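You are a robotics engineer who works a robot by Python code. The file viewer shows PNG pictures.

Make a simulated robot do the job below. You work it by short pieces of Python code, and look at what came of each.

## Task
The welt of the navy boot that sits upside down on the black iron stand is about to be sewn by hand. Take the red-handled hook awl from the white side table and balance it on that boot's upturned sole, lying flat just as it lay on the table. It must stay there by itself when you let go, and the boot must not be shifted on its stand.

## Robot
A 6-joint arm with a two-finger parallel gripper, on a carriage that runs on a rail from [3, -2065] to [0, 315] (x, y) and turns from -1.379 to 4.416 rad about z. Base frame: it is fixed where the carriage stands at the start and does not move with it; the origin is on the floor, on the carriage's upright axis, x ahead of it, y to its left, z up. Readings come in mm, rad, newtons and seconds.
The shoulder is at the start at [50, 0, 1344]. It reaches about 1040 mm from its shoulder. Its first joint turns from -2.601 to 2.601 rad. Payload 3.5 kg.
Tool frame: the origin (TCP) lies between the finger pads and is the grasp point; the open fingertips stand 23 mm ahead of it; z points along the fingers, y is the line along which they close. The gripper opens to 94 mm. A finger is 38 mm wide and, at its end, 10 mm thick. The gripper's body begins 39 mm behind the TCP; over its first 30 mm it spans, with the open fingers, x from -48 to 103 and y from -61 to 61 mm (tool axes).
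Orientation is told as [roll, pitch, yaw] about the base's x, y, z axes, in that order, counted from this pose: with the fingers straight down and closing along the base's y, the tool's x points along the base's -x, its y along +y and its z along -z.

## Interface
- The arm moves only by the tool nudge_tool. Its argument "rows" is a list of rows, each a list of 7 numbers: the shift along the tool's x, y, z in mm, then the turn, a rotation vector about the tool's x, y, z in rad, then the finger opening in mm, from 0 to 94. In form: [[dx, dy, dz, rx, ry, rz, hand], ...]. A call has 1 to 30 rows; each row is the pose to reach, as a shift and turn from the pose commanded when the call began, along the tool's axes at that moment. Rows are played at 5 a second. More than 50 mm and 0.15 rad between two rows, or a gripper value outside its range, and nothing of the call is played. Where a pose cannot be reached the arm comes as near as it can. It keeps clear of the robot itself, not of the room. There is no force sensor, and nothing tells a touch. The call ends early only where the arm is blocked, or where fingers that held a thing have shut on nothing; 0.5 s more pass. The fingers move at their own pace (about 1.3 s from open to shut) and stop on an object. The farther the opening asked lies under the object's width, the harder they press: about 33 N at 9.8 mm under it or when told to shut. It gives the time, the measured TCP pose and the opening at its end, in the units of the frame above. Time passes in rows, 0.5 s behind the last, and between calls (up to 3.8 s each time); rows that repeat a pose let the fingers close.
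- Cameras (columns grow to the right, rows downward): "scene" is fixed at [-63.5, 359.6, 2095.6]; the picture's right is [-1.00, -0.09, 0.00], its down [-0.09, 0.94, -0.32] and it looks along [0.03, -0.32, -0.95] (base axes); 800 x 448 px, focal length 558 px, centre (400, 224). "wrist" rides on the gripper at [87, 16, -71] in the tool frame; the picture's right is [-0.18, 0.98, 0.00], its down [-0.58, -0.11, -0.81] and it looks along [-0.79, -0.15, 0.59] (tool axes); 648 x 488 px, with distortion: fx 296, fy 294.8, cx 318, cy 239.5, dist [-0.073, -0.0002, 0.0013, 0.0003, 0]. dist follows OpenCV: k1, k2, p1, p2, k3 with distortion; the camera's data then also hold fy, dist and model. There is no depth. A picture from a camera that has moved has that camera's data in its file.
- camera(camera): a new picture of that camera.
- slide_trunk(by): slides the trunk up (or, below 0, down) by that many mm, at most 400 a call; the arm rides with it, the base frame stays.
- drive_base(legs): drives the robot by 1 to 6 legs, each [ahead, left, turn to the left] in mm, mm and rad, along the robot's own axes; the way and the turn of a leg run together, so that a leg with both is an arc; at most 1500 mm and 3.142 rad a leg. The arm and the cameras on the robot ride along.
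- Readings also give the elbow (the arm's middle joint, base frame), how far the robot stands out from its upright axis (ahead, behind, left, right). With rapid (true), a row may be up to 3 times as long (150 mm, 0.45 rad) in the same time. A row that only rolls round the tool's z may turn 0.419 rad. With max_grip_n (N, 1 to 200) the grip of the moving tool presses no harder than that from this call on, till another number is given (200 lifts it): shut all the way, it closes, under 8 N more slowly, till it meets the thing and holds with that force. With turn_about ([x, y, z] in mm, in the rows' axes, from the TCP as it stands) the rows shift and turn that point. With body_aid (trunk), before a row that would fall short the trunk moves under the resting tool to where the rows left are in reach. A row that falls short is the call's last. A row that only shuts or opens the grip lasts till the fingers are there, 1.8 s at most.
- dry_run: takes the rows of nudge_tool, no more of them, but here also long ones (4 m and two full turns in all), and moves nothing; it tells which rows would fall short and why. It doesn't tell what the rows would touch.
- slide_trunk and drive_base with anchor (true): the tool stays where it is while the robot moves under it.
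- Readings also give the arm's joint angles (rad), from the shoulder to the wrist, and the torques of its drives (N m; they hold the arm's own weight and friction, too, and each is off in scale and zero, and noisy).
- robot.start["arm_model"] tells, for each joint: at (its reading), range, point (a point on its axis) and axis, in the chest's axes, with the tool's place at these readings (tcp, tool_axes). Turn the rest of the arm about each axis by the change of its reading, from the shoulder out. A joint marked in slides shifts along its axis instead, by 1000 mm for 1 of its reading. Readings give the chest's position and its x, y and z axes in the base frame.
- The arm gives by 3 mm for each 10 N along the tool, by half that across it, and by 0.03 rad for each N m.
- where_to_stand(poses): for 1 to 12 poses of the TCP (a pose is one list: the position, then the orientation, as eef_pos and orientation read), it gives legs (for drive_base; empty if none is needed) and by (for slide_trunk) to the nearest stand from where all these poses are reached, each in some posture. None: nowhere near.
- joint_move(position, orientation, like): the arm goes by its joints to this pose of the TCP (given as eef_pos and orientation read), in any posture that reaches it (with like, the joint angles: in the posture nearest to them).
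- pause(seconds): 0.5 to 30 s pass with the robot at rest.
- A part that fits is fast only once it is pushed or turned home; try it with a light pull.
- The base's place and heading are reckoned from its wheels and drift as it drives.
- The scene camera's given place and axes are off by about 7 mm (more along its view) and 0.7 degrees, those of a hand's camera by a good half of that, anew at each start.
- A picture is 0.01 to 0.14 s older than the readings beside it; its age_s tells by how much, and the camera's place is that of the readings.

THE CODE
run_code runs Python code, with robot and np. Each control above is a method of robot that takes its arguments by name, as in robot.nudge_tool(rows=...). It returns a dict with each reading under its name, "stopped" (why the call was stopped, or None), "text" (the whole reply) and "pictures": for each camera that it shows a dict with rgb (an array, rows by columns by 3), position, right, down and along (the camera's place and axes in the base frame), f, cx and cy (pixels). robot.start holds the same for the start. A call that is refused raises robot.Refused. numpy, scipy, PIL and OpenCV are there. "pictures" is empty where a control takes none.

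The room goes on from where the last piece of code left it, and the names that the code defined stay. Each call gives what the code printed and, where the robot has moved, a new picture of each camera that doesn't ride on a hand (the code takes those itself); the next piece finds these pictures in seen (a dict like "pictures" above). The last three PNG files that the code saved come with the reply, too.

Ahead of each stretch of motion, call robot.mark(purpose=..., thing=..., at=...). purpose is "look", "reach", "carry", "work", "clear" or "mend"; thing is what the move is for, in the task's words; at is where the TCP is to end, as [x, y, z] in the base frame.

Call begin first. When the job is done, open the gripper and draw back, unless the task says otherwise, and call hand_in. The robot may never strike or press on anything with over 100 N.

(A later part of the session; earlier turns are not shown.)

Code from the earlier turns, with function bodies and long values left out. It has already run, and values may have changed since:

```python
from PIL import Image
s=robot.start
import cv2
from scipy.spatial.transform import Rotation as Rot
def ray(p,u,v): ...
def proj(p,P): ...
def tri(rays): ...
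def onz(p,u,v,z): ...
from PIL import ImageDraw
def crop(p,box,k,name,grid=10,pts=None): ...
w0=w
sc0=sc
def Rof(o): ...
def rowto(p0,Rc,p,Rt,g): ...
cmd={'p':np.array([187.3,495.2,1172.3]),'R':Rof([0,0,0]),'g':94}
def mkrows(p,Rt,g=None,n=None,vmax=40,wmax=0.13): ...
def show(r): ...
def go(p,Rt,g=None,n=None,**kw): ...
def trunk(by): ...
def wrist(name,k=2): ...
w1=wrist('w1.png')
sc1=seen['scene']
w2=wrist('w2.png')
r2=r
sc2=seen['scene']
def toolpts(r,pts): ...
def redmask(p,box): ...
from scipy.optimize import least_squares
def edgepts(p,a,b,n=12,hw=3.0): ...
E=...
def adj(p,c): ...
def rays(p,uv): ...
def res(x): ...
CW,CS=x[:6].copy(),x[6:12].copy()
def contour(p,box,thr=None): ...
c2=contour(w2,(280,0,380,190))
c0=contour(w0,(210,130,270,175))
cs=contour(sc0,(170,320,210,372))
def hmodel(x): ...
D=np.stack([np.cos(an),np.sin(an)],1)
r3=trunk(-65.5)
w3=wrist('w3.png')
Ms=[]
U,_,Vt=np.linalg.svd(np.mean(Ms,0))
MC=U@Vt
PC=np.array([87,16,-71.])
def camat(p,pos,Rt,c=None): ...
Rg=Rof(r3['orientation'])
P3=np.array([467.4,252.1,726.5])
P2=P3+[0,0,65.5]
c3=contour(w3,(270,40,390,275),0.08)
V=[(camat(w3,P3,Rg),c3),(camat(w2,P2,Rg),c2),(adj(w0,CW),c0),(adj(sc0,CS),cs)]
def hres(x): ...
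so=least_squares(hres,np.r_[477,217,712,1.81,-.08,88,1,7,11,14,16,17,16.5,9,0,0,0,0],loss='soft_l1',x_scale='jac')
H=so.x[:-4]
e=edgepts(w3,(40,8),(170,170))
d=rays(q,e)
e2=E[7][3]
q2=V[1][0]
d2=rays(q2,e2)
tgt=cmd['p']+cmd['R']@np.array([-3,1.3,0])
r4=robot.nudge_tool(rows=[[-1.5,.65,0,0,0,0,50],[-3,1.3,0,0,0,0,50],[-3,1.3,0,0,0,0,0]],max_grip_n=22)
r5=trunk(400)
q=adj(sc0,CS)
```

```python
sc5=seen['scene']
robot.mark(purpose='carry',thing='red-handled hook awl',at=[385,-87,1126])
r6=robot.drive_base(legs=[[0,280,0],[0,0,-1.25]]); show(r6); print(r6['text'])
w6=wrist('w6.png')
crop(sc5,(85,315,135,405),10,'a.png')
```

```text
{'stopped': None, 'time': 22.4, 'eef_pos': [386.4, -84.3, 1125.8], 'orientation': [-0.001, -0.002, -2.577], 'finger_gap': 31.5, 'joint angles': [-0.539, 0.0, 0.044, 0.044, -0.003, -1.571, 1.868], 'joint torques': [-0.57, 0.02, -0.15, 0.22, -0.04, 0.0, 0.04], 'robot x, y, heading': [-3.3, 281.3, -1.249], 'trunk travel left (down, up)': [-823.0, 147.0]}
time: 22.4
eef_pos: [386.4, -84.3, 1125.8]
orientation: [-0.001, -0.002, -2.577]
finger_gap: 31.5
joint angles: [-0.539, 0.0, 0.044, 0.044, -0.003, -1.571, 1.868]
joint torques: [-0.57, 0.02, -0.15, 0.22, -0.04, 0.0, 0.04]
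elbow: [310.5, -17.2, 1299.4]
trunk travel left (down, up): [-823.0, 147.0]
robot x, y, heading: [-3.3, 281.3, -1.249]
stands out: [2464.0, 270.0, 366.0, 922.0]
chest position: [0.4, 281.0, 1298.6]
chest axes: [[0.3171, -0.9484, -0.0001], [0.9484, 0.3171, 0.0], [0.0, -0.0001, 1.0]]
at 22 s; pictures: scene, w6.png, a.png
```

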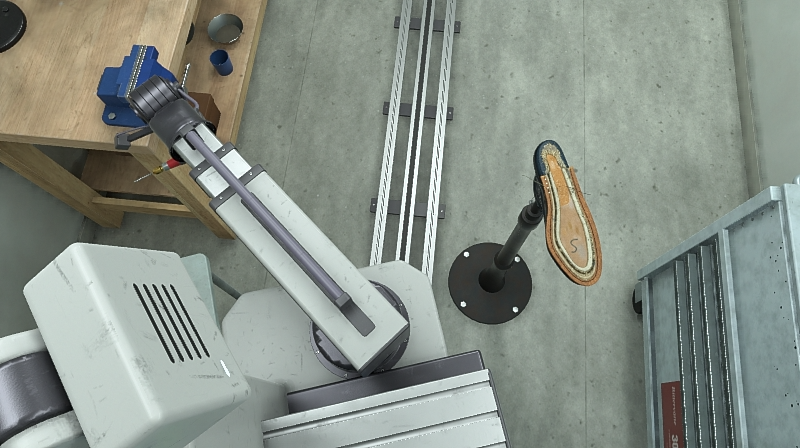

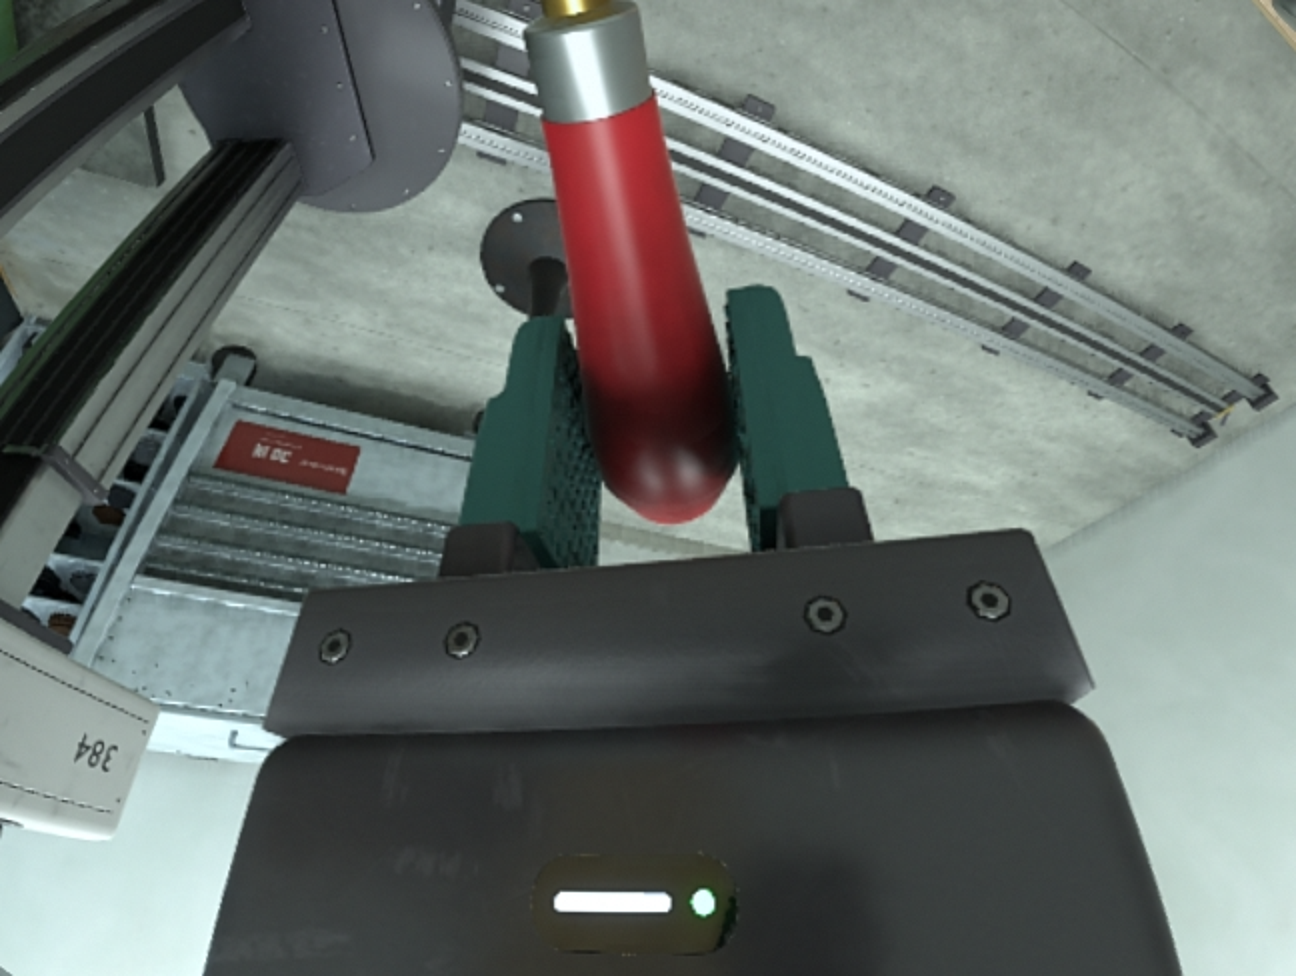

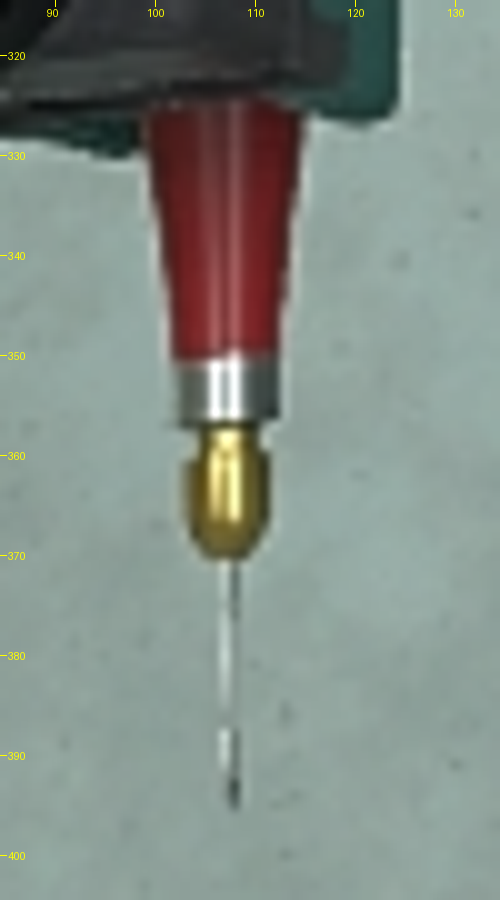

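```python
sc6=seen['scene']; q=adj(sc6,CS)
bolts=[(467.5,254),(516.5,258.5),(515,309.5),(464,304)]
B=np.array([onz(q,u,v,20) for u,v in bolts]); print(B,B.mean(0))
print(tri([ray(q,467.5,254),ray(adj(w6,CW),258.5,108.3)]),tri([ray(q,464,304),ray(adj(w6,CW),258.5,108.3)]),tri([ray(q,515,309.5),ray(adj(w6,CW),250,144.3)]))
for z in (850,900,950,1000,1050): print(z,proj(q,[*B.mean(0)[:2],z]))
outl=[(548,140),(536,152),(540,175),(546,205),(546,240),(556,262),(572,280),(587,285),(600,270),(600,240),(590,208),(572,166),(560,148)]
O=np.array([onz(q,u,v,970) for u,v in outl])
im=Image.fromarray(w6['rgb']).resize((1296,976)); d=ImageDraw.Draw(im)
for pos,yaw,col in [((-250,-130,1126),104,'yellow'),((-270,-80,1126),104,'cyan'),((-375,-30,1126),104,'magenta'),((-290,-55,1060),104,'lime')]:
    uv=proj(camat(w6,pos,Rof([0,0,np.radians(yaw)])),O)*2
    d.line([tuple(a) for a in np.r_[uv,uv[:1]]],fill=col,width=2)
im.save('a.png')
```

```text
[[-253.746 -253.23    20.   ]
 [-441.924 -253.332   20.   ]
 [-442.313  -55.744   20.   ]
 [-252.102  -58.049   20.   ]] [-347.521 -155.089   20.   ]
(array([-197.374, -126.641,  188.654]), [83.44063455653965, 83.44063455653958]) (array([-252.657,  -59.126,    9.556]), [1.0616380674026886, 1.061638067402765]) (array([-444.243,  -59.527,   14.53 ]), [2.767771572664721, 2.7677715726647283])
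850 [[542.053 201.57 ]]
900 [[547.154 193.664]]
950 [[552.646 185.152]]
1000 [[558.577 175.962]]
1050 [[564.999 166.008]]
at 22 s; pictures: a.png
```

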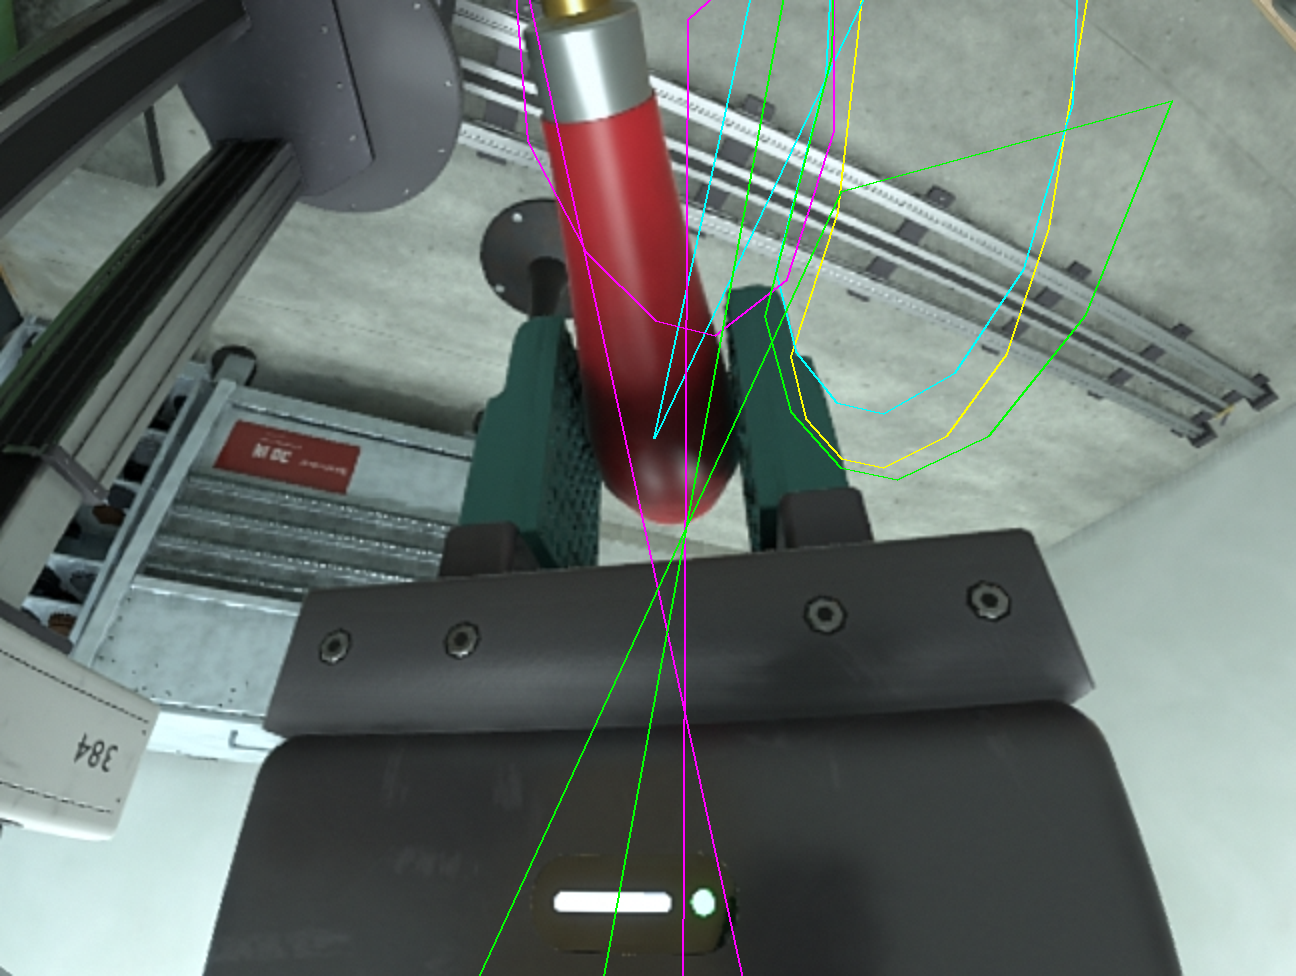

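```python
cmd.update(p=np.array([386.4,-84.3,1126.3]),R=Rof([0,0,-2.577]))
SH=np.array([16.3,233.6])
a0=np.arctan2(*(cmd['p'][:2]-SH)[::-1]); ra=np.linalg.norm(cmd['p'][:2]-SH)
pe=np.array([-240,-145,1126.3]); a1=np.arctan2(*(pe[:2]-SH)[::-1]); rb=np.linalg.norm(pe[:2]-SH); y0,y1=-2.577,np.radians(104-360)
rows=[]
for i in range(1,25):
    t=i/24;a=3*t*t-2*t**3; an_=a0+(a1-a0)*a; rr=ra+(rb-ra)*a
    rows.append([float(v) for v in rowto(cmd['p'],cmd['R'],[*(SH+rr*np.array([np.cos(an_),np.sin(an_)])),1126.3],Rof([0,0,y0+(y1-y0)*a]),0)])
d=robot.dry_run(rows=rows)['text']; print(d)
if 'every row' in d:
    robot.mark(purpose='carry',thing='red-handled hook awl',at=[-240,-145,1126])
    r7=robot.nudge_tool(rows=rows); show(r7); cmd.update(p=pe,R=Rof([0,0,y1]))
    w7=wrist('w7.png')
```

```text
would fall short: row 14, 15, 16, 17, 18, 19, 21 (row 14: the arm can't take that pose from this posture; short by 30.0 mm and 0.087 rad; another posture of the arm reaches the last pose; with body_aid the robot looks for a place from which the rows are in reach)
at 22 s; pictures: scene
```

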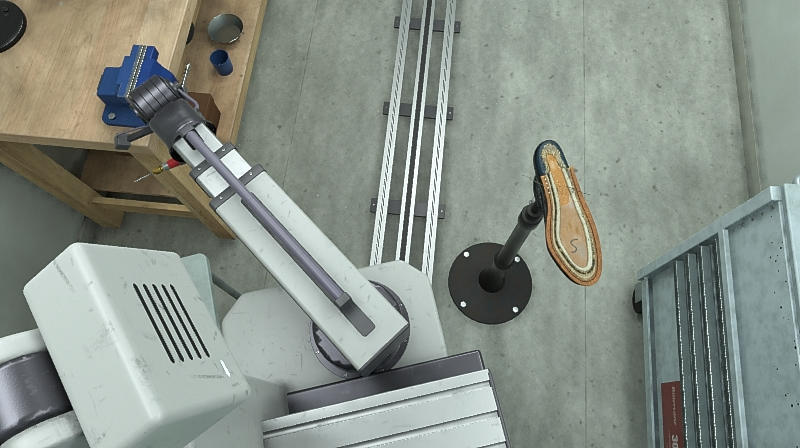

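```python
def arcrows(Rc,n=24):
    rows=[]
    for i in range(1,n+1):
        t=i/n;a=3*t*t-2*t**3; an_=a0+(a1-a0)*a; rr=ra+(rb-ra)*a
        rows.append([float(v) for v in rowto(cmd['p'],Rc,[*(SH+rr*np.array([np.cos(an_),np.sin(an_)])),1126.3],Rof([0,0,y0+(y1-y0)*a]),0)])
    return rows
for ro,pi in [(-0.001,-0.002),(0.001,0.002),(0,-0.001),(0,0.001),(0,0.003),(0,-0.003),(0,.004)]:
    print(ro,pi,robot.dry_run(rows=arcrows(Rof([ro,pi,-2.577])))['text'][:150])
```

```text
-0.001 -0.002 would fall short: row 14, 16, 17, 18, 19 (row 14: the arm can't take that pose from this posture; short by 10.0 mm and 0.035 rad; another posture of t
0.001 0.002 would fall short: row 13, 14, 15, 16, 17, 18, 19, 20, 21, 22, 23, 24 (row 13: the arm can't take that pose from this posture; short by 22.0 mm and 0.0
0 -0.001 would fall short: row 14, 15, 16, 17, 18, 19, 21 (row 14: the arm can't take that pose from this posture; short by 20.0 mm and 0.052 rad; another post
0 0.001 would fall short: row 14, 15, 16, 17, 18, 19, 20, 21, 22, 23, 24 (row 14: the arm can't take that pose from this posture; short by 40.0 mm and 0.122 r
0 0.003 would fall short: row 13, 14, 15, 16, 17, 18, 19, 20, 21, 22, 23, 24 (row 13: the arm can't take that pose from this posture; short by 33.0 mm and 0.0
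0 -0.003 would fall short: row 16, 17, 18 (row 16: the arm can't take that pose from this posture; short by 30.0 mm and 0.087 rad; another posture of the arm r
0 0.004 would fall short: row 13, 14, 15, 16, 17, 18, 19, 20, 21, 22, 23, 24 (row 13: the arm can't take that pose from this posture; short by 44.0 mm and 0.1
at 22 s; pictures: scene
```

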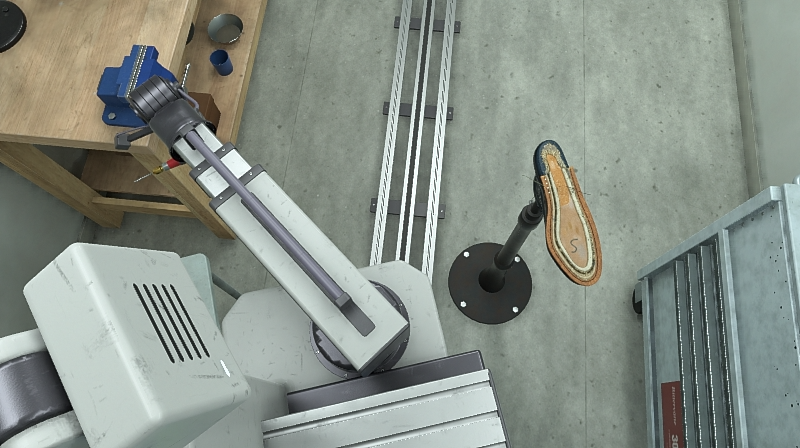

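```python
def ok(rows): return 'every row' in robot.dry_run(rows=rows)['text']
pl=[]
for tp in ([386.4,-84.3],[650,-310],[100,-500],[700,200]):
    row=rowto(cmd['p'],cmd['R'],[*tp,1126.3],cmd['R'],0); good=[]
    for dz in np.arange(-4,4.01,.5):
        rr=[float(v) for v in row]; rr[2]+=float(dz)
        if ok([rr]): good.append(dz)
    print(np.round(row[:2]),good and (min(good),max(good),len(good)))
    if good: pl.append([row[0],row[1],np.mean(good)])
pl=np.array(pl); co=np.linalg.lstsq(np.c_[pl[:,:2],np.ones(len(pl))],pl[:,2],rcond=None)[0]; print(co*[1000,1000,1])
```

```text
[0. 0.] (np.float64(-2.5), np.float64(3.0), 12)
[102. 332.] (np.float64(-3.5), np.float64(0.5), 9)
[-464.  198.] (np.float64(-1.5), np.float64(2.5), 9)
[417. -72.] (np.float64(-4.0), np.float64(-0.5), 8)
[-3.796 -2.462 -0.417]
at 22 s; pictures: scene
```

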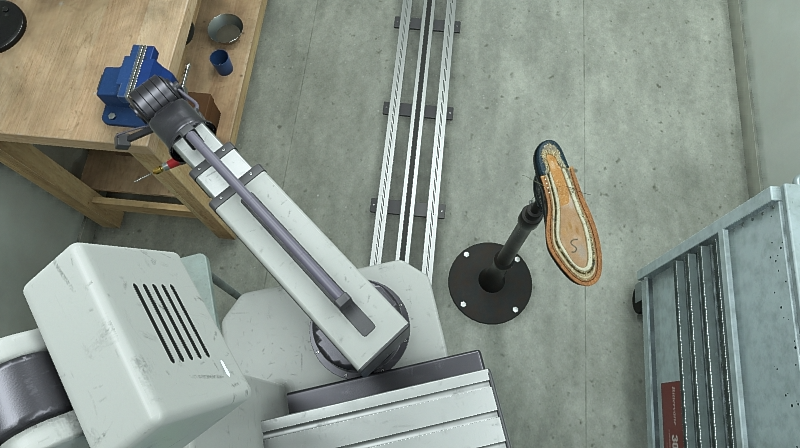

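```python
Rc=Rof([0,0,-2.577])@Rot.from_rotvec([0.003,-0.0038,0]).as_matrix()
rows=arcrows(Rc)
d=robot.dry_run(rows=rows)['text']; print(d)
if 'every row' in d:
    robot.mark(purpose='carry',thing='red-handled hook awl',at=[-240,-145,1126])
    r7=robot.nudge_tool(rows=rows); show(r7); cmd.update(p=pe,R=Rof([0,0,y1]))
    w7=wrist('w7.png')
```

```text
would fall short: row 16 (row 16: the arm can't take that pose from this posture; short by 10.0 mm and 0.035 rad; no clear posture reaches the last pose from here; with body_aid the robot looks for a place from which the rows are in reach)
at 22 s; pictures: scene
```

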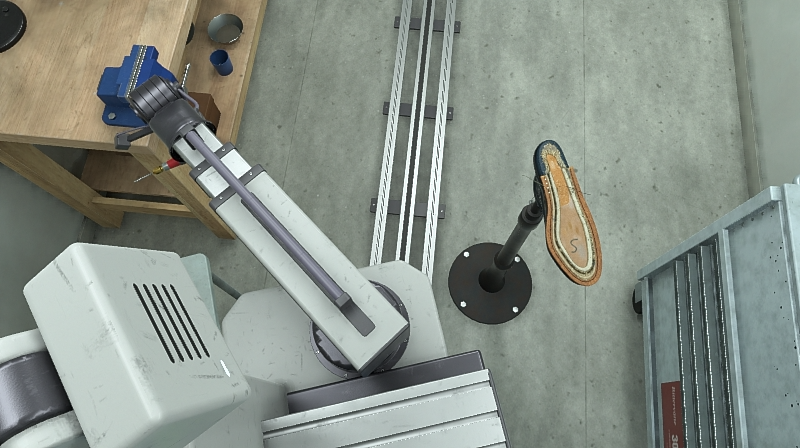

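```python
def arc2(n,dz):
    rows=arcrows(Rc,n)
    for i,rw in enumerate(rows):
        t=(i+1)/n; rw[2]+=dz*min(1,(3*t*t-2*t**3)*2)
    return rows
for n in (24,30):
    print(n,[(float(dz),ok(arc2(n,float(dz)))) for dz in np.arange(-2.5,2.6,.5)])
```

```text
24 [(-2.5, False), (-2.0, False), (-1.5, False), (-1.0, False), (-0.5, False), (0.0, False), (0.5, True), (1.0, True), (1.5, True), (2.0, False), (2.5, False)]
30 [(-2.5, False), (-2.0, False), (-1.5, False), (-1.0, False), (-0.5, False), (0.0, False), (0.5, True), (1.0, True), (1.5, False), (2.0, False), (2.5, False)]
at 22 s; pictures: scene
```

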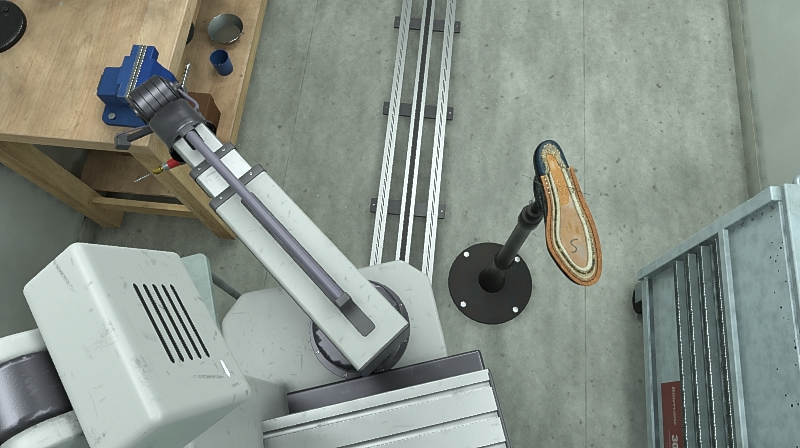

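```python
rows=arc2(24,0.9)
robot.mark(purpose='carry',thing='red-handled hook awl',at=[-240,-145,1126])
r7=robot.nudge_tool(rows=rows); show(r7); cmd.update(p=pe,R=Rof([0,0,y1]))
w7=wrist('w7.png')
```

```text
{'stopped': None, 'time': 27.8, 'eef_pos': [-240.8, -144.5, 1125.8], 'orientation': [-0.006, 0.005, 1.816], 'finger_gap': 31.5, 'joint angles': [0.922, 0.0, 0.028, 0.028, 0.007, -1.571, 2.297], 'joint torques': [-0.48, 0.01, -0.11, -0.08, 0.03, 0.01, -0.02], 'robot x, y, heading': [-3.3, 281.3, -1.247], 'trunk travel left (down, up)': [-823.0, 147.0]}
at 28 s; pictures: scene, w7.png
```

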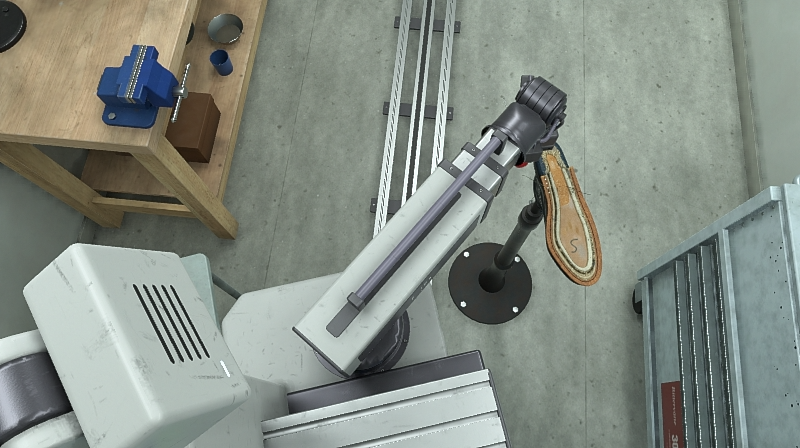

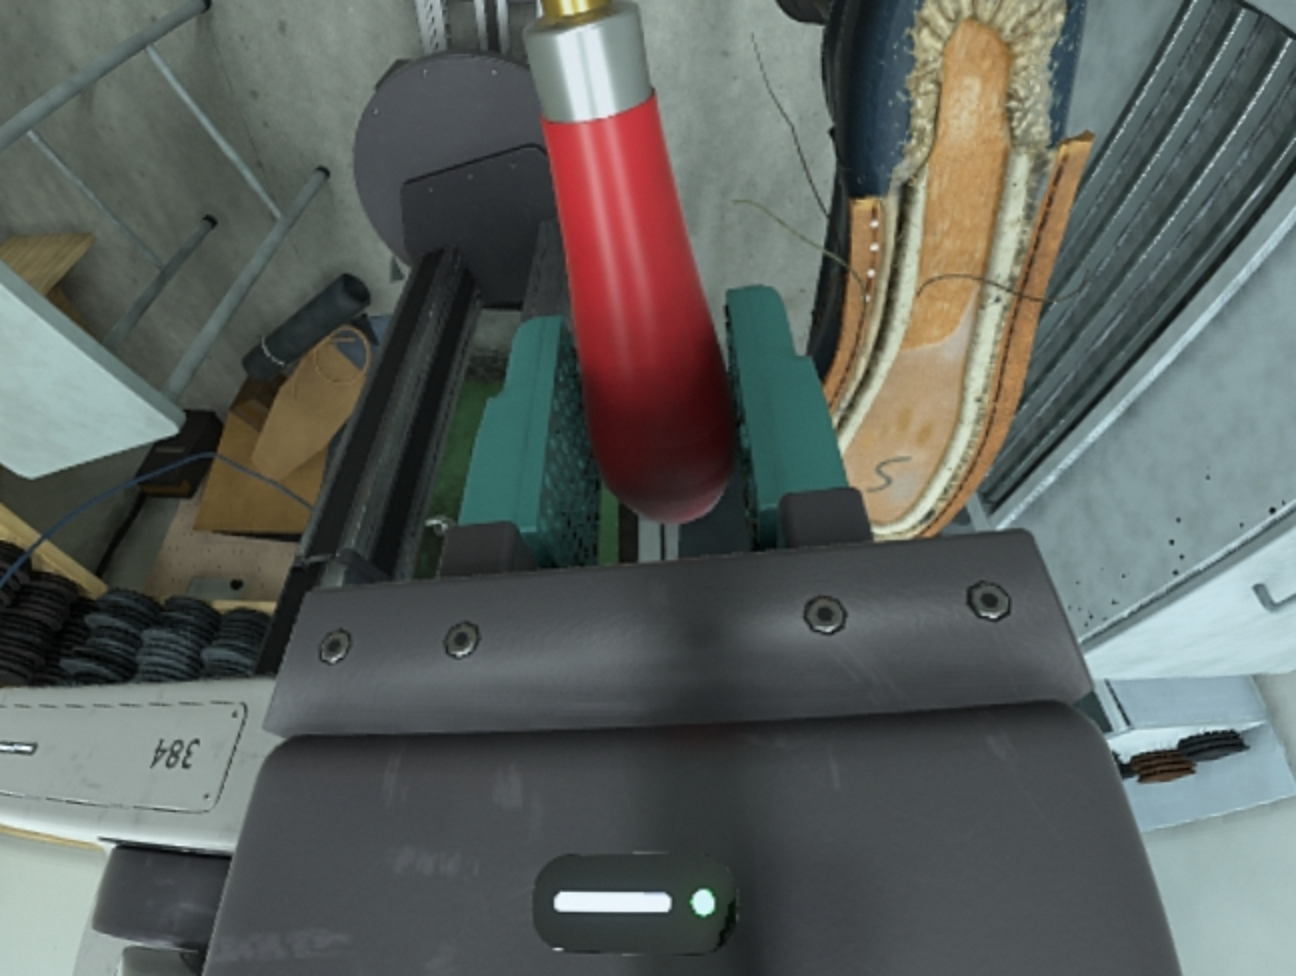

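```python
crop(w7,(360,0,560,280),5,'a.png',10)
crop(w7,(400,150,530,280),9,'b.png',10)
# average of scene pictures of the boot
scm=dict(sc0); scm['rgb']=np.mean([p['rgb'].astype(float) for p in (sc0,sc1,sc2,sc5,sc6)],0).round().astype(np.uint8)
crop(scm,(520,135,610,290),10,'c.png')
```

```text
at 28 s; pictures: a.png, b.png, c.png
```

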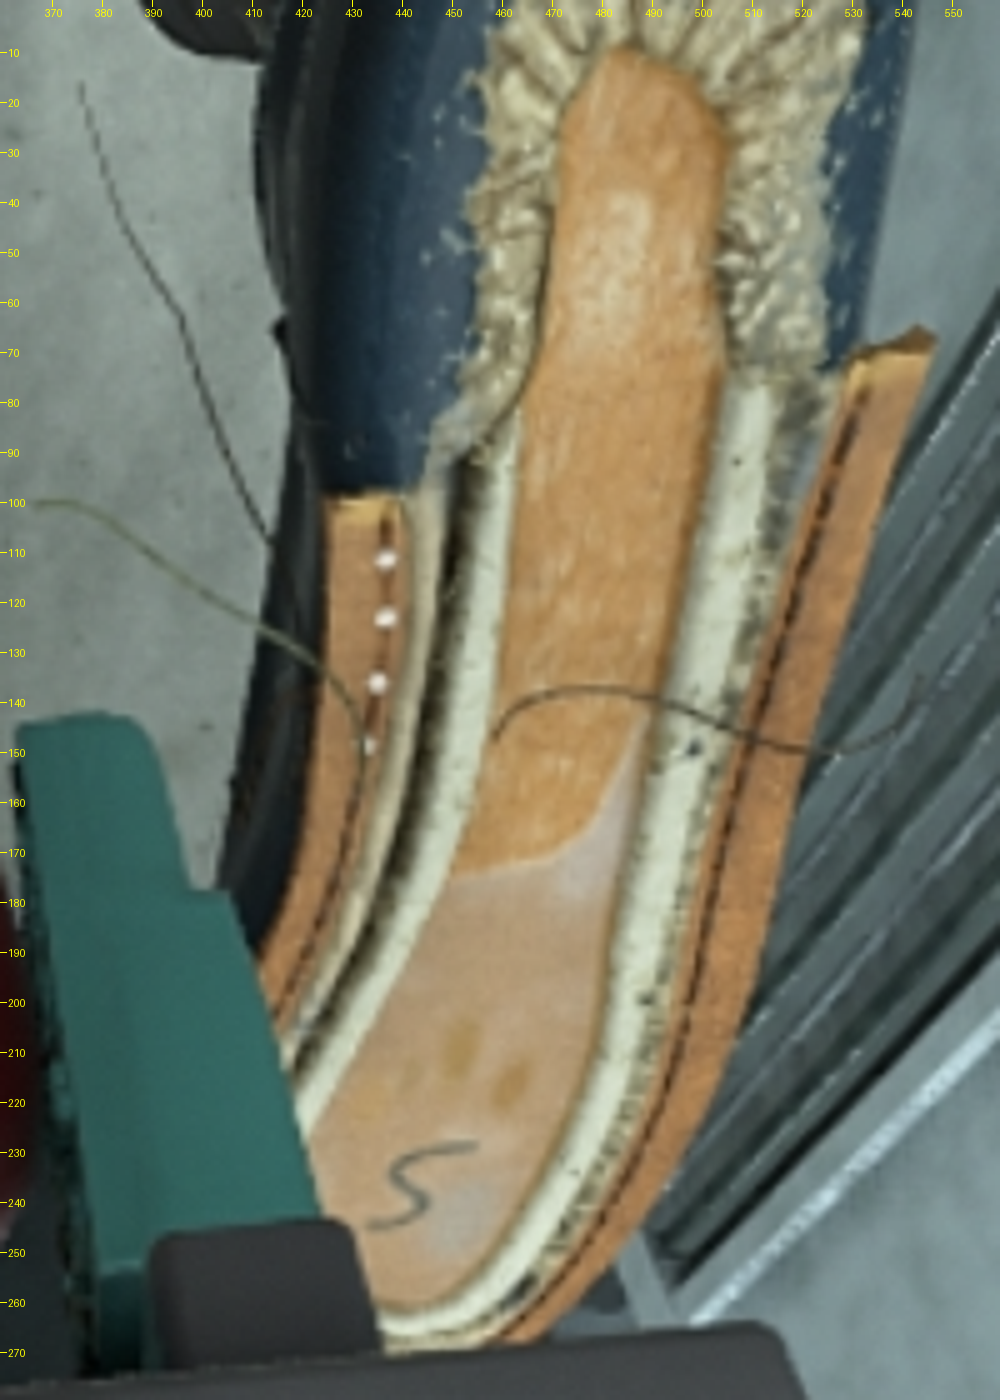

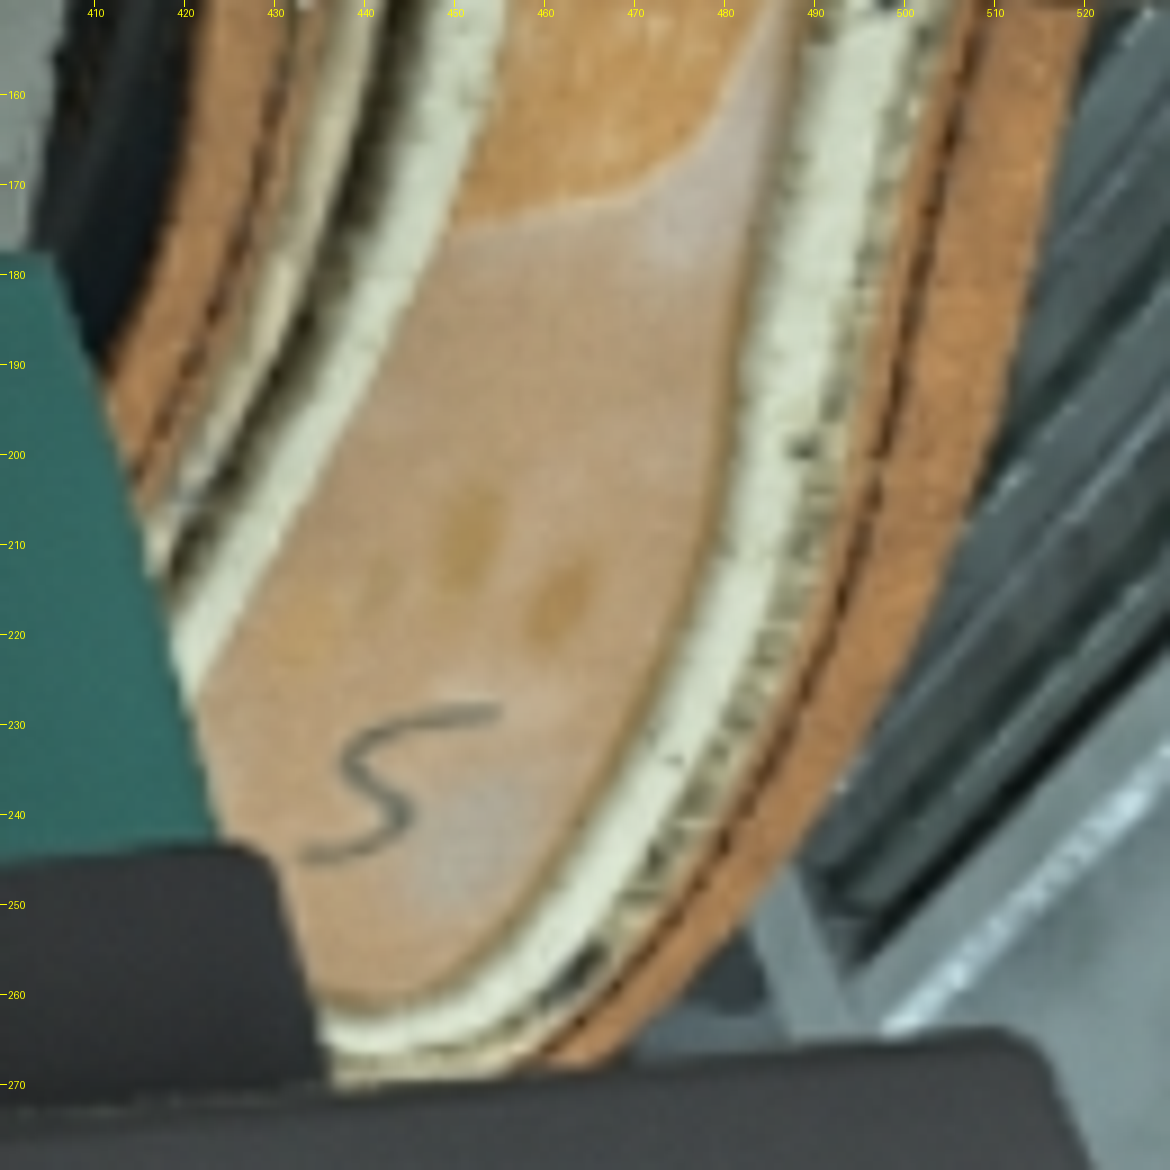

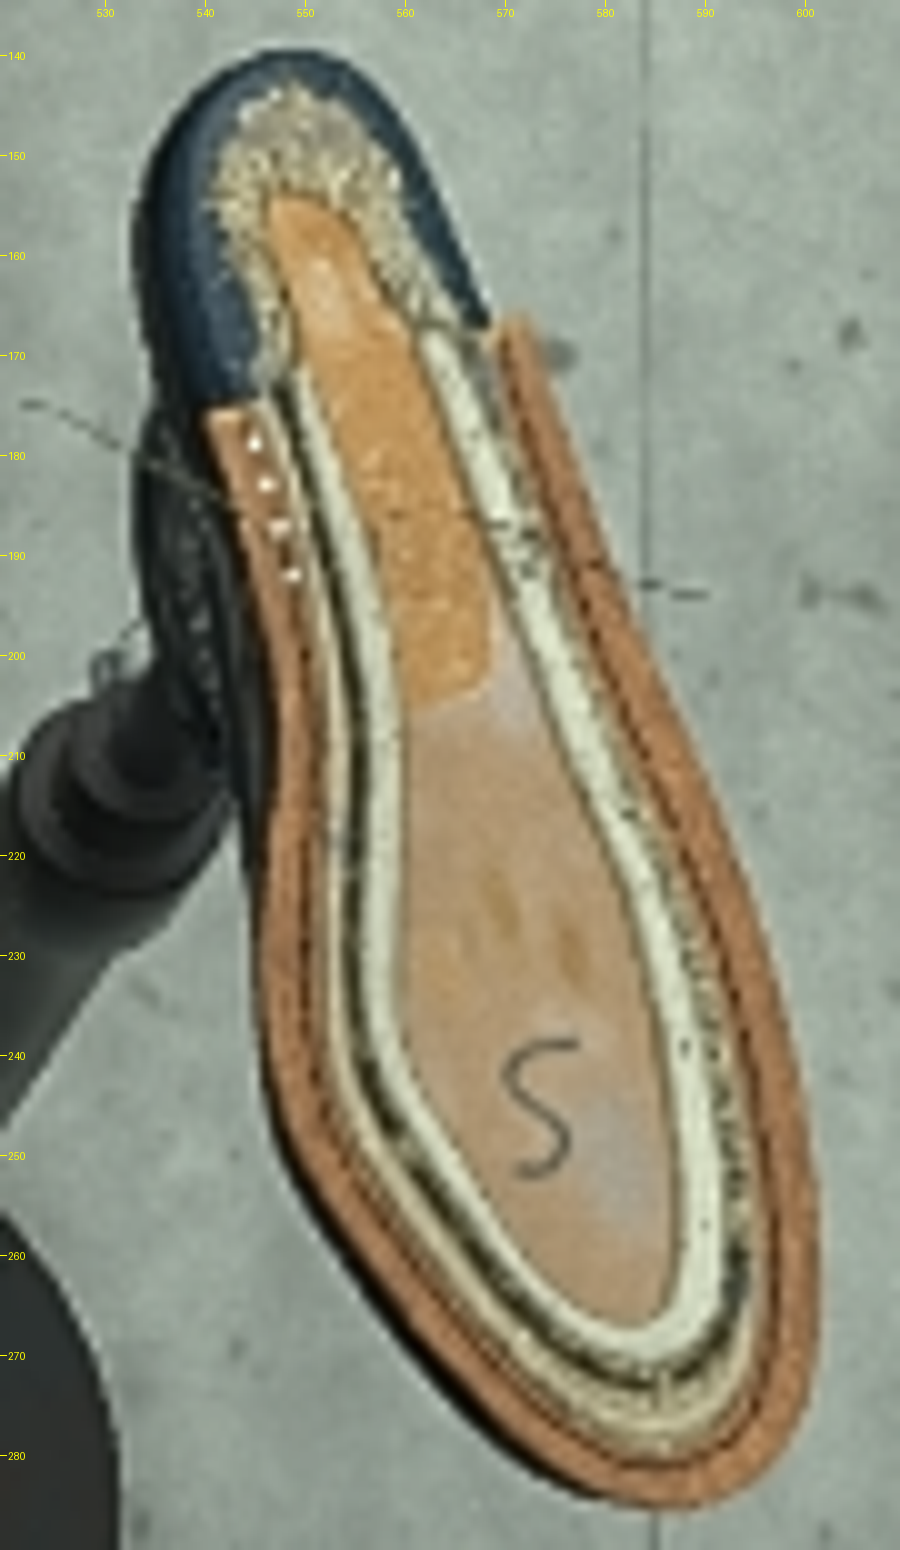

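```python
F={'heel_in':((483,9),(548.3,153.7)),'pale':((485.5,42),(551.7,161.3)),'t1':((436.5,111.3),(545,178.7)),'t2':((436.4,123),(546,182.8)),'t3':((434.8,136),(547.3,187.2)),'t4':((433,148.5),(548.8,191.8)),
'weltL':((424.8,101.5),(540.2,176)),'weltR':((545,70.5),(572,166)),'shankL':((449.8,175),(560.5,205.5)),'shankR':((474,168),(567.8,202.7)),
'st1':((451.5,209),(569.5,225)),'st2':((461.5,217),(576.4,229.5)),'S0':((455,228.6),(577.3,238.8)),'S1':((438.2,234.6),(570.2,242.7)),'S2':((444.3,240),(576,248.3)),'S3':((433,244.7),(571.2,251.7)),
'ribdot':((474.4,234),(587.9,239.1)),'ribdot2':((488.6,199.5),(582.3,216)),'ribdot3':((498,149),(572.3,191.5)),'toe_in':((441,262),(583.5,267.2))}
q7=camat(w7,[-240.4,-144.7,1126],Rof(r7['orientation'])); qs=adj(scm,CS)
print(adj(w7,CW)['position'],q7['position'])
G={}
for n,(a,b) in F.items():
    X,e=tri([ray(q7,*a),ray(qs,*b)]); G[n]=X; print(n,X.round(1),round(e[0],1))
```

```text
[-230.887 -233.945 1198.537] [-230.389 -233.194 1197.48 ]
heel_in [-319.5 -196.6 1015.5] 2.0
pale [-327.9 -180.3 1014.5] 1.2
t1 [-313.4 -137.1 1018.3] 1.3
t2 [-316.1 -128.4 1017.7] 0.9
t3 [-318.7 -118.5 1018.1] 1.0
t4 [-321.5 -108.2 1018.3] 1.4
weltL [-303.6 -142.7 1017.6] 1.2
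weltR [-369.6 -171.2 1018.5] 1.2
shankL [-346.6  -81.5 1014.5] 1.5
shankR [-362.7  -89.8 1013.8] 0.5
st1 [-365.4  -40.9 1013.8] 1.3
st2 [-378.9  -32.  1015.1] 1.3
S0 [-381.1  -12.8 1013.9] 1.2
S1 [-366.8   -3.  1014.8] 1.0
S2 [-378.4    7.4 1013.5] 1.4
S3 [-368.7   15.6 1014.3] 1.2
ribdot [-400.6  -12.2 1019.3] 1.3
ribdot2 [-389.9  -60.8 1018.8] 1.4
ribdot3 [-369.7 -112.9 1018.9] 1.4
toe_in [-391.    46.5 1016.3] 2.5
at 28 s; pictures: none, as the robot has not moved
```

```python
I3=np.eye(3); qt=camat(w7,[0,0,0],I3)
print('neck',onz(qt,299.3,52.5,22.5),'bulge',onz(qt,331.5,213,16))
R5=Rof(r5['orientation']);R6=Rof(r6['orientation'])
for nm,uv,zt in (('neck',(107.2,350.3),22.5),('brass',(107,364),25),('tip',(107.8,395.5),27)):
    print(nm,R5.T@(onz(adj(sc5,CS),*uv,1126-zt)-np.array([469.5,250,1126])))
# rectified top view
def rect(q,z,x0=-440,x1=-280,y0=-240,y1=110,k=4):
    xs=np.arange(x0,x1,1/k);ys=np.arange(y1,y0,-1/k);XX,YY=np.meshgrid(xs,ys)
    uv=proj(q,np.c_[XX.ravel(),YY.ravel(),np.full(XX.size,z)]).astype(np.float32).reshape(*XX.shape,2)
    return cv2.remap(q['rgb'],uv[...,0],uv[...,1],cv2.INTER_CUBIC)
ims=[]
TP=np.array([-378,8.]); ya=np.radians(101.6); ax=np.array([np.cos(ya),np.sin(ya)]); lt=np.array([-ax[1],ax[0]])
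prof=[(36,0),(34,9),(26,14.5),(14,16.5),(-55,8.5),(-67,8.5),(-67,4),(-72,7),(-85,6),(-89,1),(-130,.5)]
for q in (qs,q7):
    im=Image.fromarray(rect(q,1016)); d=ImageDraw.Draw(im)
    pts=[TP+ax*a+lt*b for a,b in prof]+[TP+ax*a-lt*b for a,b in prof[::-1]]
    d.line([((p[0]+440)*4,(110-p[1])*4) for p in pts],fill='red')
    for y in range(-220,101,20): d.text((2,(110-y)*4-5),str(y),fill='yellow')
    for x_ in range(-420,-290,20): d.text(((x_+440)*4-12,2),str(x_),fill='yellow')
    ims.append(np.array(im))
Image.fromarray(np.hstack(ims)).save('a.png')
```

```text
neck [55.369 -0.527 22.5  ] bulge [-9.575 -1.169 16.   ]
neck [51.456  1.598 22.547]
brass [74.582  2.551 25.067]
tip [127.529   0.728  27.125]
at 28 s; pictures: a.png
```

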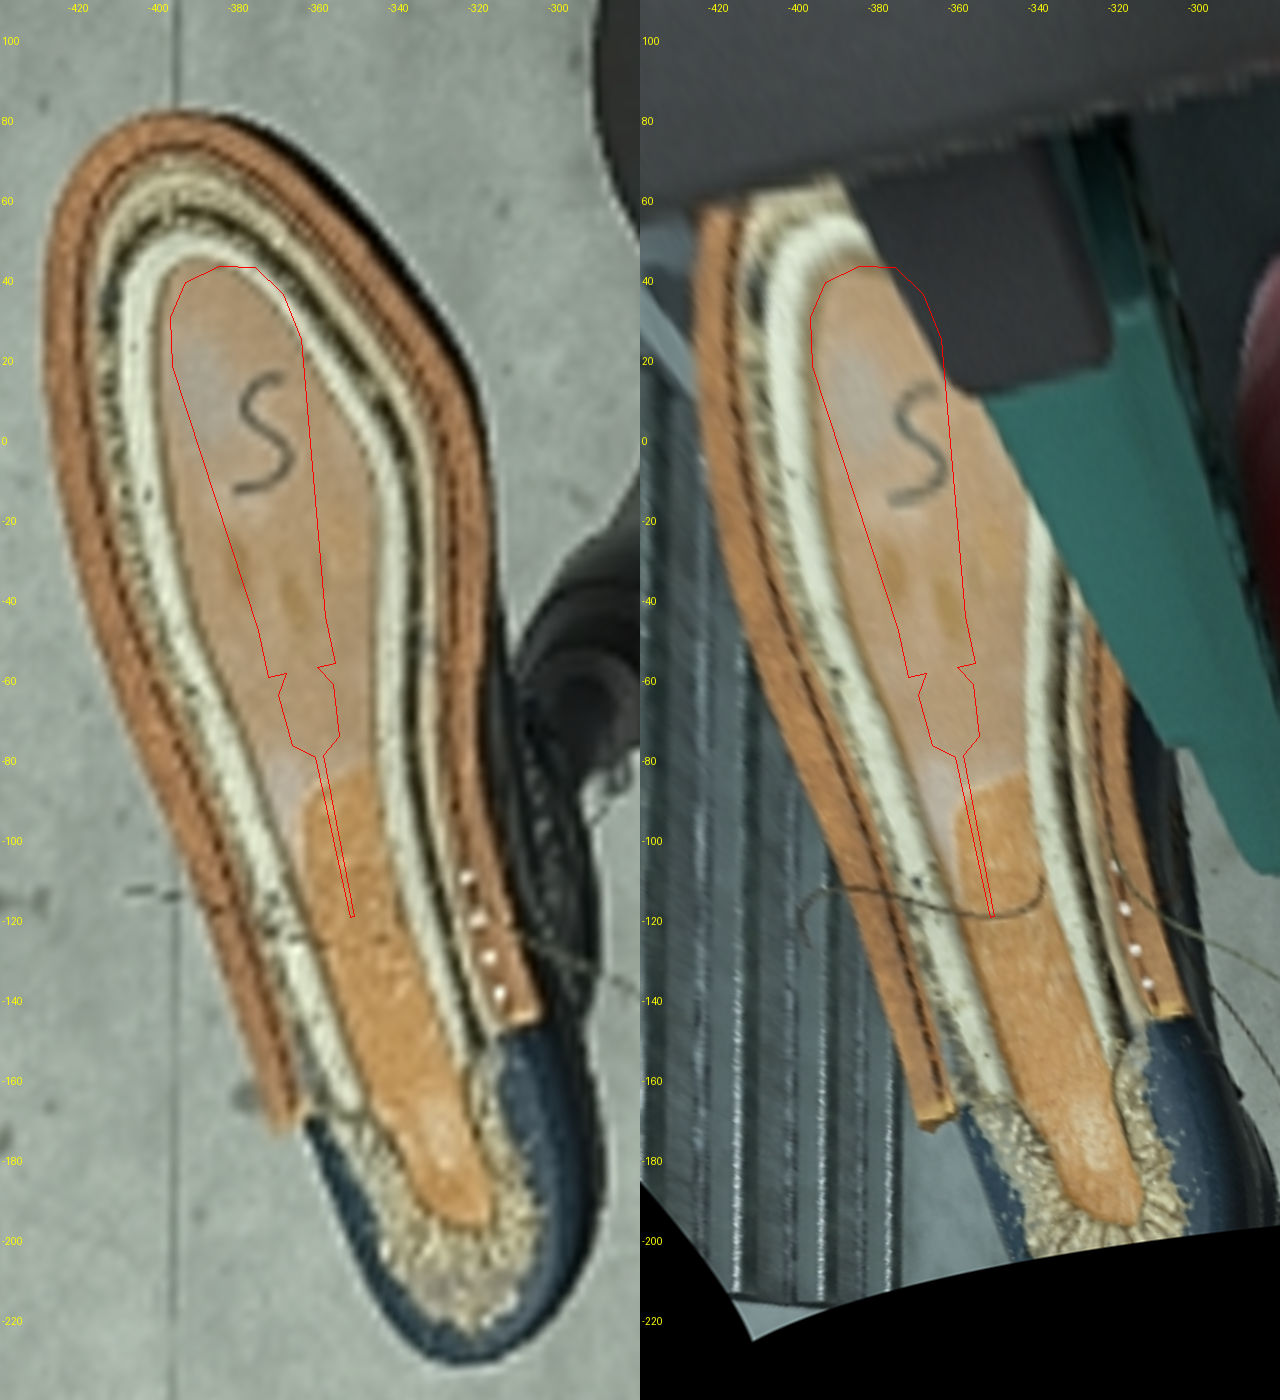

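```python
cmd.update(p=np.array([-240.4,-144.7,1126.]),R=Rof([-0.005,0.004,1.816]))
tp=np.array([-377,8.5,1126.]); Rt=Rof([0,0,np.radians(103)])
def best(tp,Rt,g=None,n=None):
    rows,g=mkrows(tp,Rt,g,n); n=len(rows); good=[]
    def mk(dz): return [rw[:2]+[rw[2]+float(dz)*(3*((i+1)/n)**2-2*((i+1)/n)**3)]+rw[3:] for i,rw in enumerate(rows)]
    for dz in np.arange(-4,4.1,.5):
        if ok(mk(dz)): good.append(float(dz))
    print(good)
    return mk(np.mean(good)) if good else None
rows=best(tp,Rt,n=10)
if rows and ok(rows):
    robot.mark(purpose='carry',thing='red-handled hook awl',at=[-377,8.5,1126])
    r8=robot.nudge_tool(rows=rows); show(r8); cmd.update(p=tp,R=Rt)
    w8=wrist('w8.png')
```

```text
[-4.0, -3.5, -3.0, -2.5]
{'stopped': None, 'time': 29.2, 'eef_pos': [-281.0, -99.2, 1125.9], 'orientation': [-0.002, 0.0, 1.809], 'finger_gap': 31.5, 'joint angles': [1.049, 0.0, 0.023, 0.023, 0.002, -1.571, 2.178], 'joint torques': [0.16, 0.02, -0.22, -0.2, 0.12, 0.06, -0.03], 'robot x, y, heading': [-3.3, 281.3, -1.247], 'trunk travel left (down, up)': [-823.0, 147.0]}
at 29 s; pictures: scene, w8.png
```

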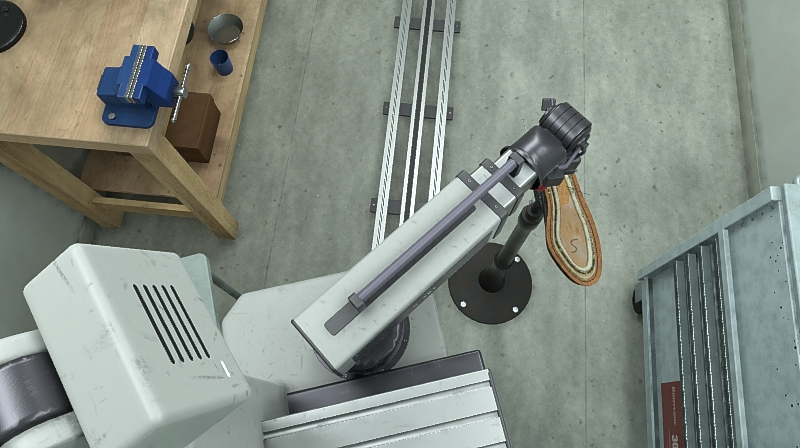

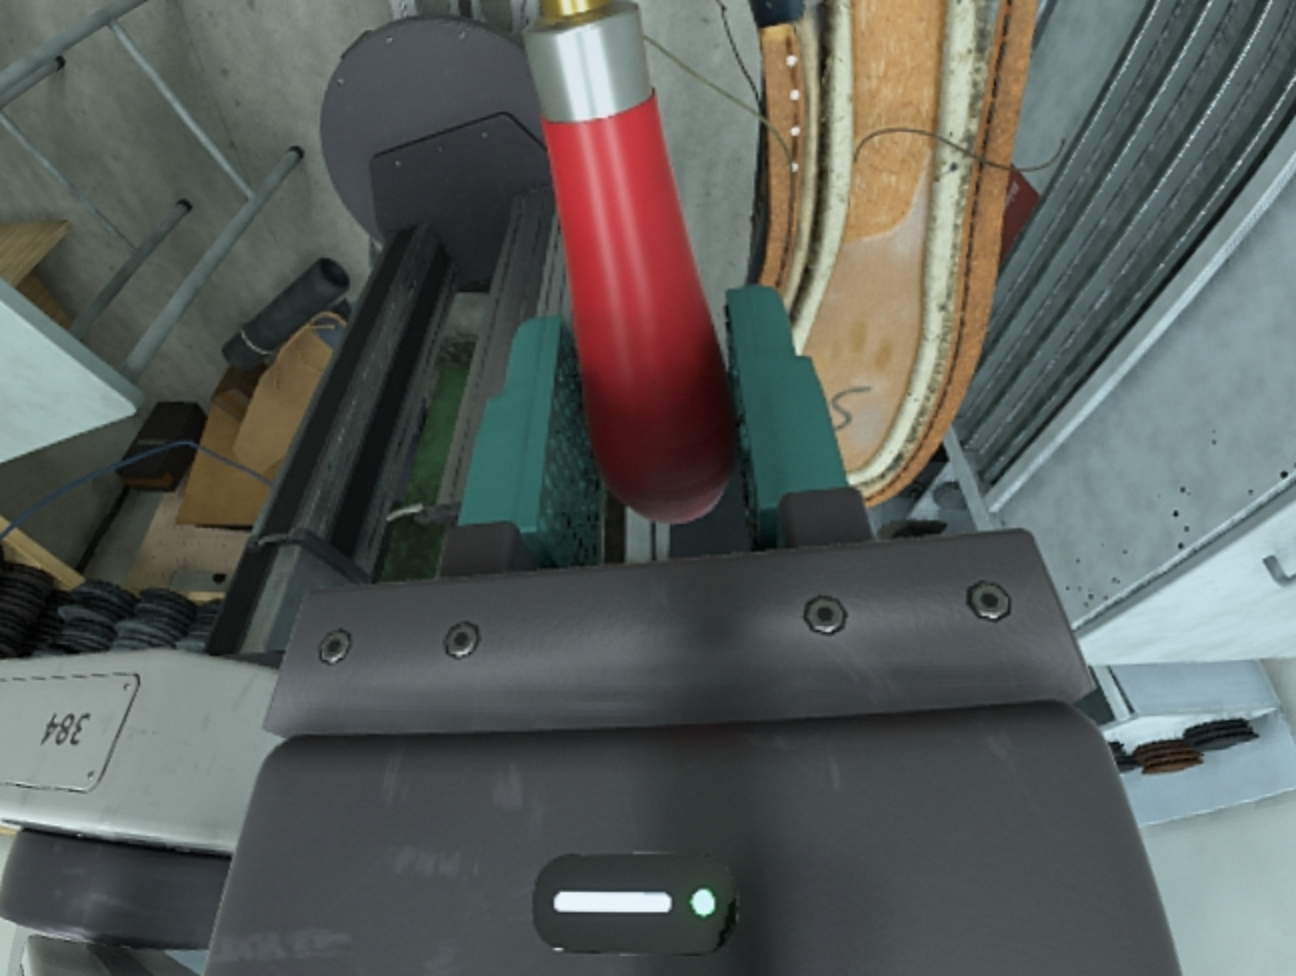

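```python
print(r8['text']); print(np.array(rows))
cmd.update(p=np.array([-281.,-99.2,1126.]),R=Rof([0,0,1.809]))
def plane(offs):
    pl=[]
    for x_,y_ in offs:
        good=[float(dz) for dz in np.arange(-8,8.01,.5) if ok([[float(x_),float(y_),float(dz),0,0,0,0]])]
        print(x_,y_,good and (min(good),max(good),len(good)))
        if good: pl.append([x_,y_,np.mean(good)])
    pl=np.array(pl); co=np.linalg.lstsq(np.c_[pl[:,:2],np.ones(len(pl))],pl[:,2],rcond=None)[0]; print(co*[1000,1000,1]); return co
print(rowto(cmd['p'],cmd['R'],tp,Rt,0))
co=plane([(-20,12),(-127,68),(0,300),(300,50),(-250,300)])
```

```text
time: 29.2
eef_pos: [-281.0, -99.2, 1125.9]
orientation: [-0.002, 0.0, 1.809]
finger_gap: 31.5
joint angles: [1.049, 0.0, 0.023, 0.023, 0.002, -1.571, 2.178]
joint torques: [0.16, 0.02, -0.22, -0.2, 0.12, 0.06, -0.03]
elbow: [-213.9, -25.5, 1298.5]
out of reach, approached as far as the arm can: row 4 (row 4: the arm can't take that pose from this posture; short by 9.0 mm and 0.0 rad)
joints allow a turn about the tool's z of: [0.698, -5.061]
trunk travel left (down, up): [-823.0, 147.0]
robot x, y, heading: [-3.3, 281.3, -1.247]
stands out: [2463.0, 270.0, 228.0, 925.0]
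chest position: [0.3, 281.2, 1298.6]
chest axes: [[0.3182, -0.948, 0.0001], [0.948, 0.3182, 0.0001], [-0.0001, 0.0001, 1.0]]
[[  -5.09     2.669   -0.125   -0.      -0.       0.001    0.   ]
 [ -18.905    9.913   -0.463   -0.001   -0.       0.002    0.   ]
 [ -39.264   20.589   -0.962   -0.001   -0.001    0.004    0.   ]
 [ -63.985   33.552   -1.568   -0.002   -0.001    0.006    0.   ]
 [ -90.888   47.66    -2.227   -0.003   -0.002    0.009    0.   ]
 [-117.791   61.767   -2.886   -0.003   -0.003    0.012    0.   ]
 [-142.513   74.73    -3.492   -0.004   -0.003    0.014    0.   ]
 [-162.871   85.406   -3.991   -0.005   -0.004    0.016    0.   ]
 [-176.686   92.65    -4.329   -0.005   -0.004    0.018    0.   ]
 [-181.776   95.319   -4.454   -0.005   -0.004    0.018    0.   ]]
[np.float64(-127.31082880855249), np.float64(67.87667396152705), np.float64(0.0), np.float64(0.0), np.float64(0.0), np.float64(0.011310870445840459), 0]
-20 12 (-1.5, 3.0, 10)
-127 68 (-1.0, 2.5, 8)
0 300 (-2.5, 2.0, 10)
300 50 (-1.5, 3.0, 10)
-250 300 (-2.0, 2.0, 9)
[-0.225 -3.492  0.906]
at 29 s; pictures: scene
```

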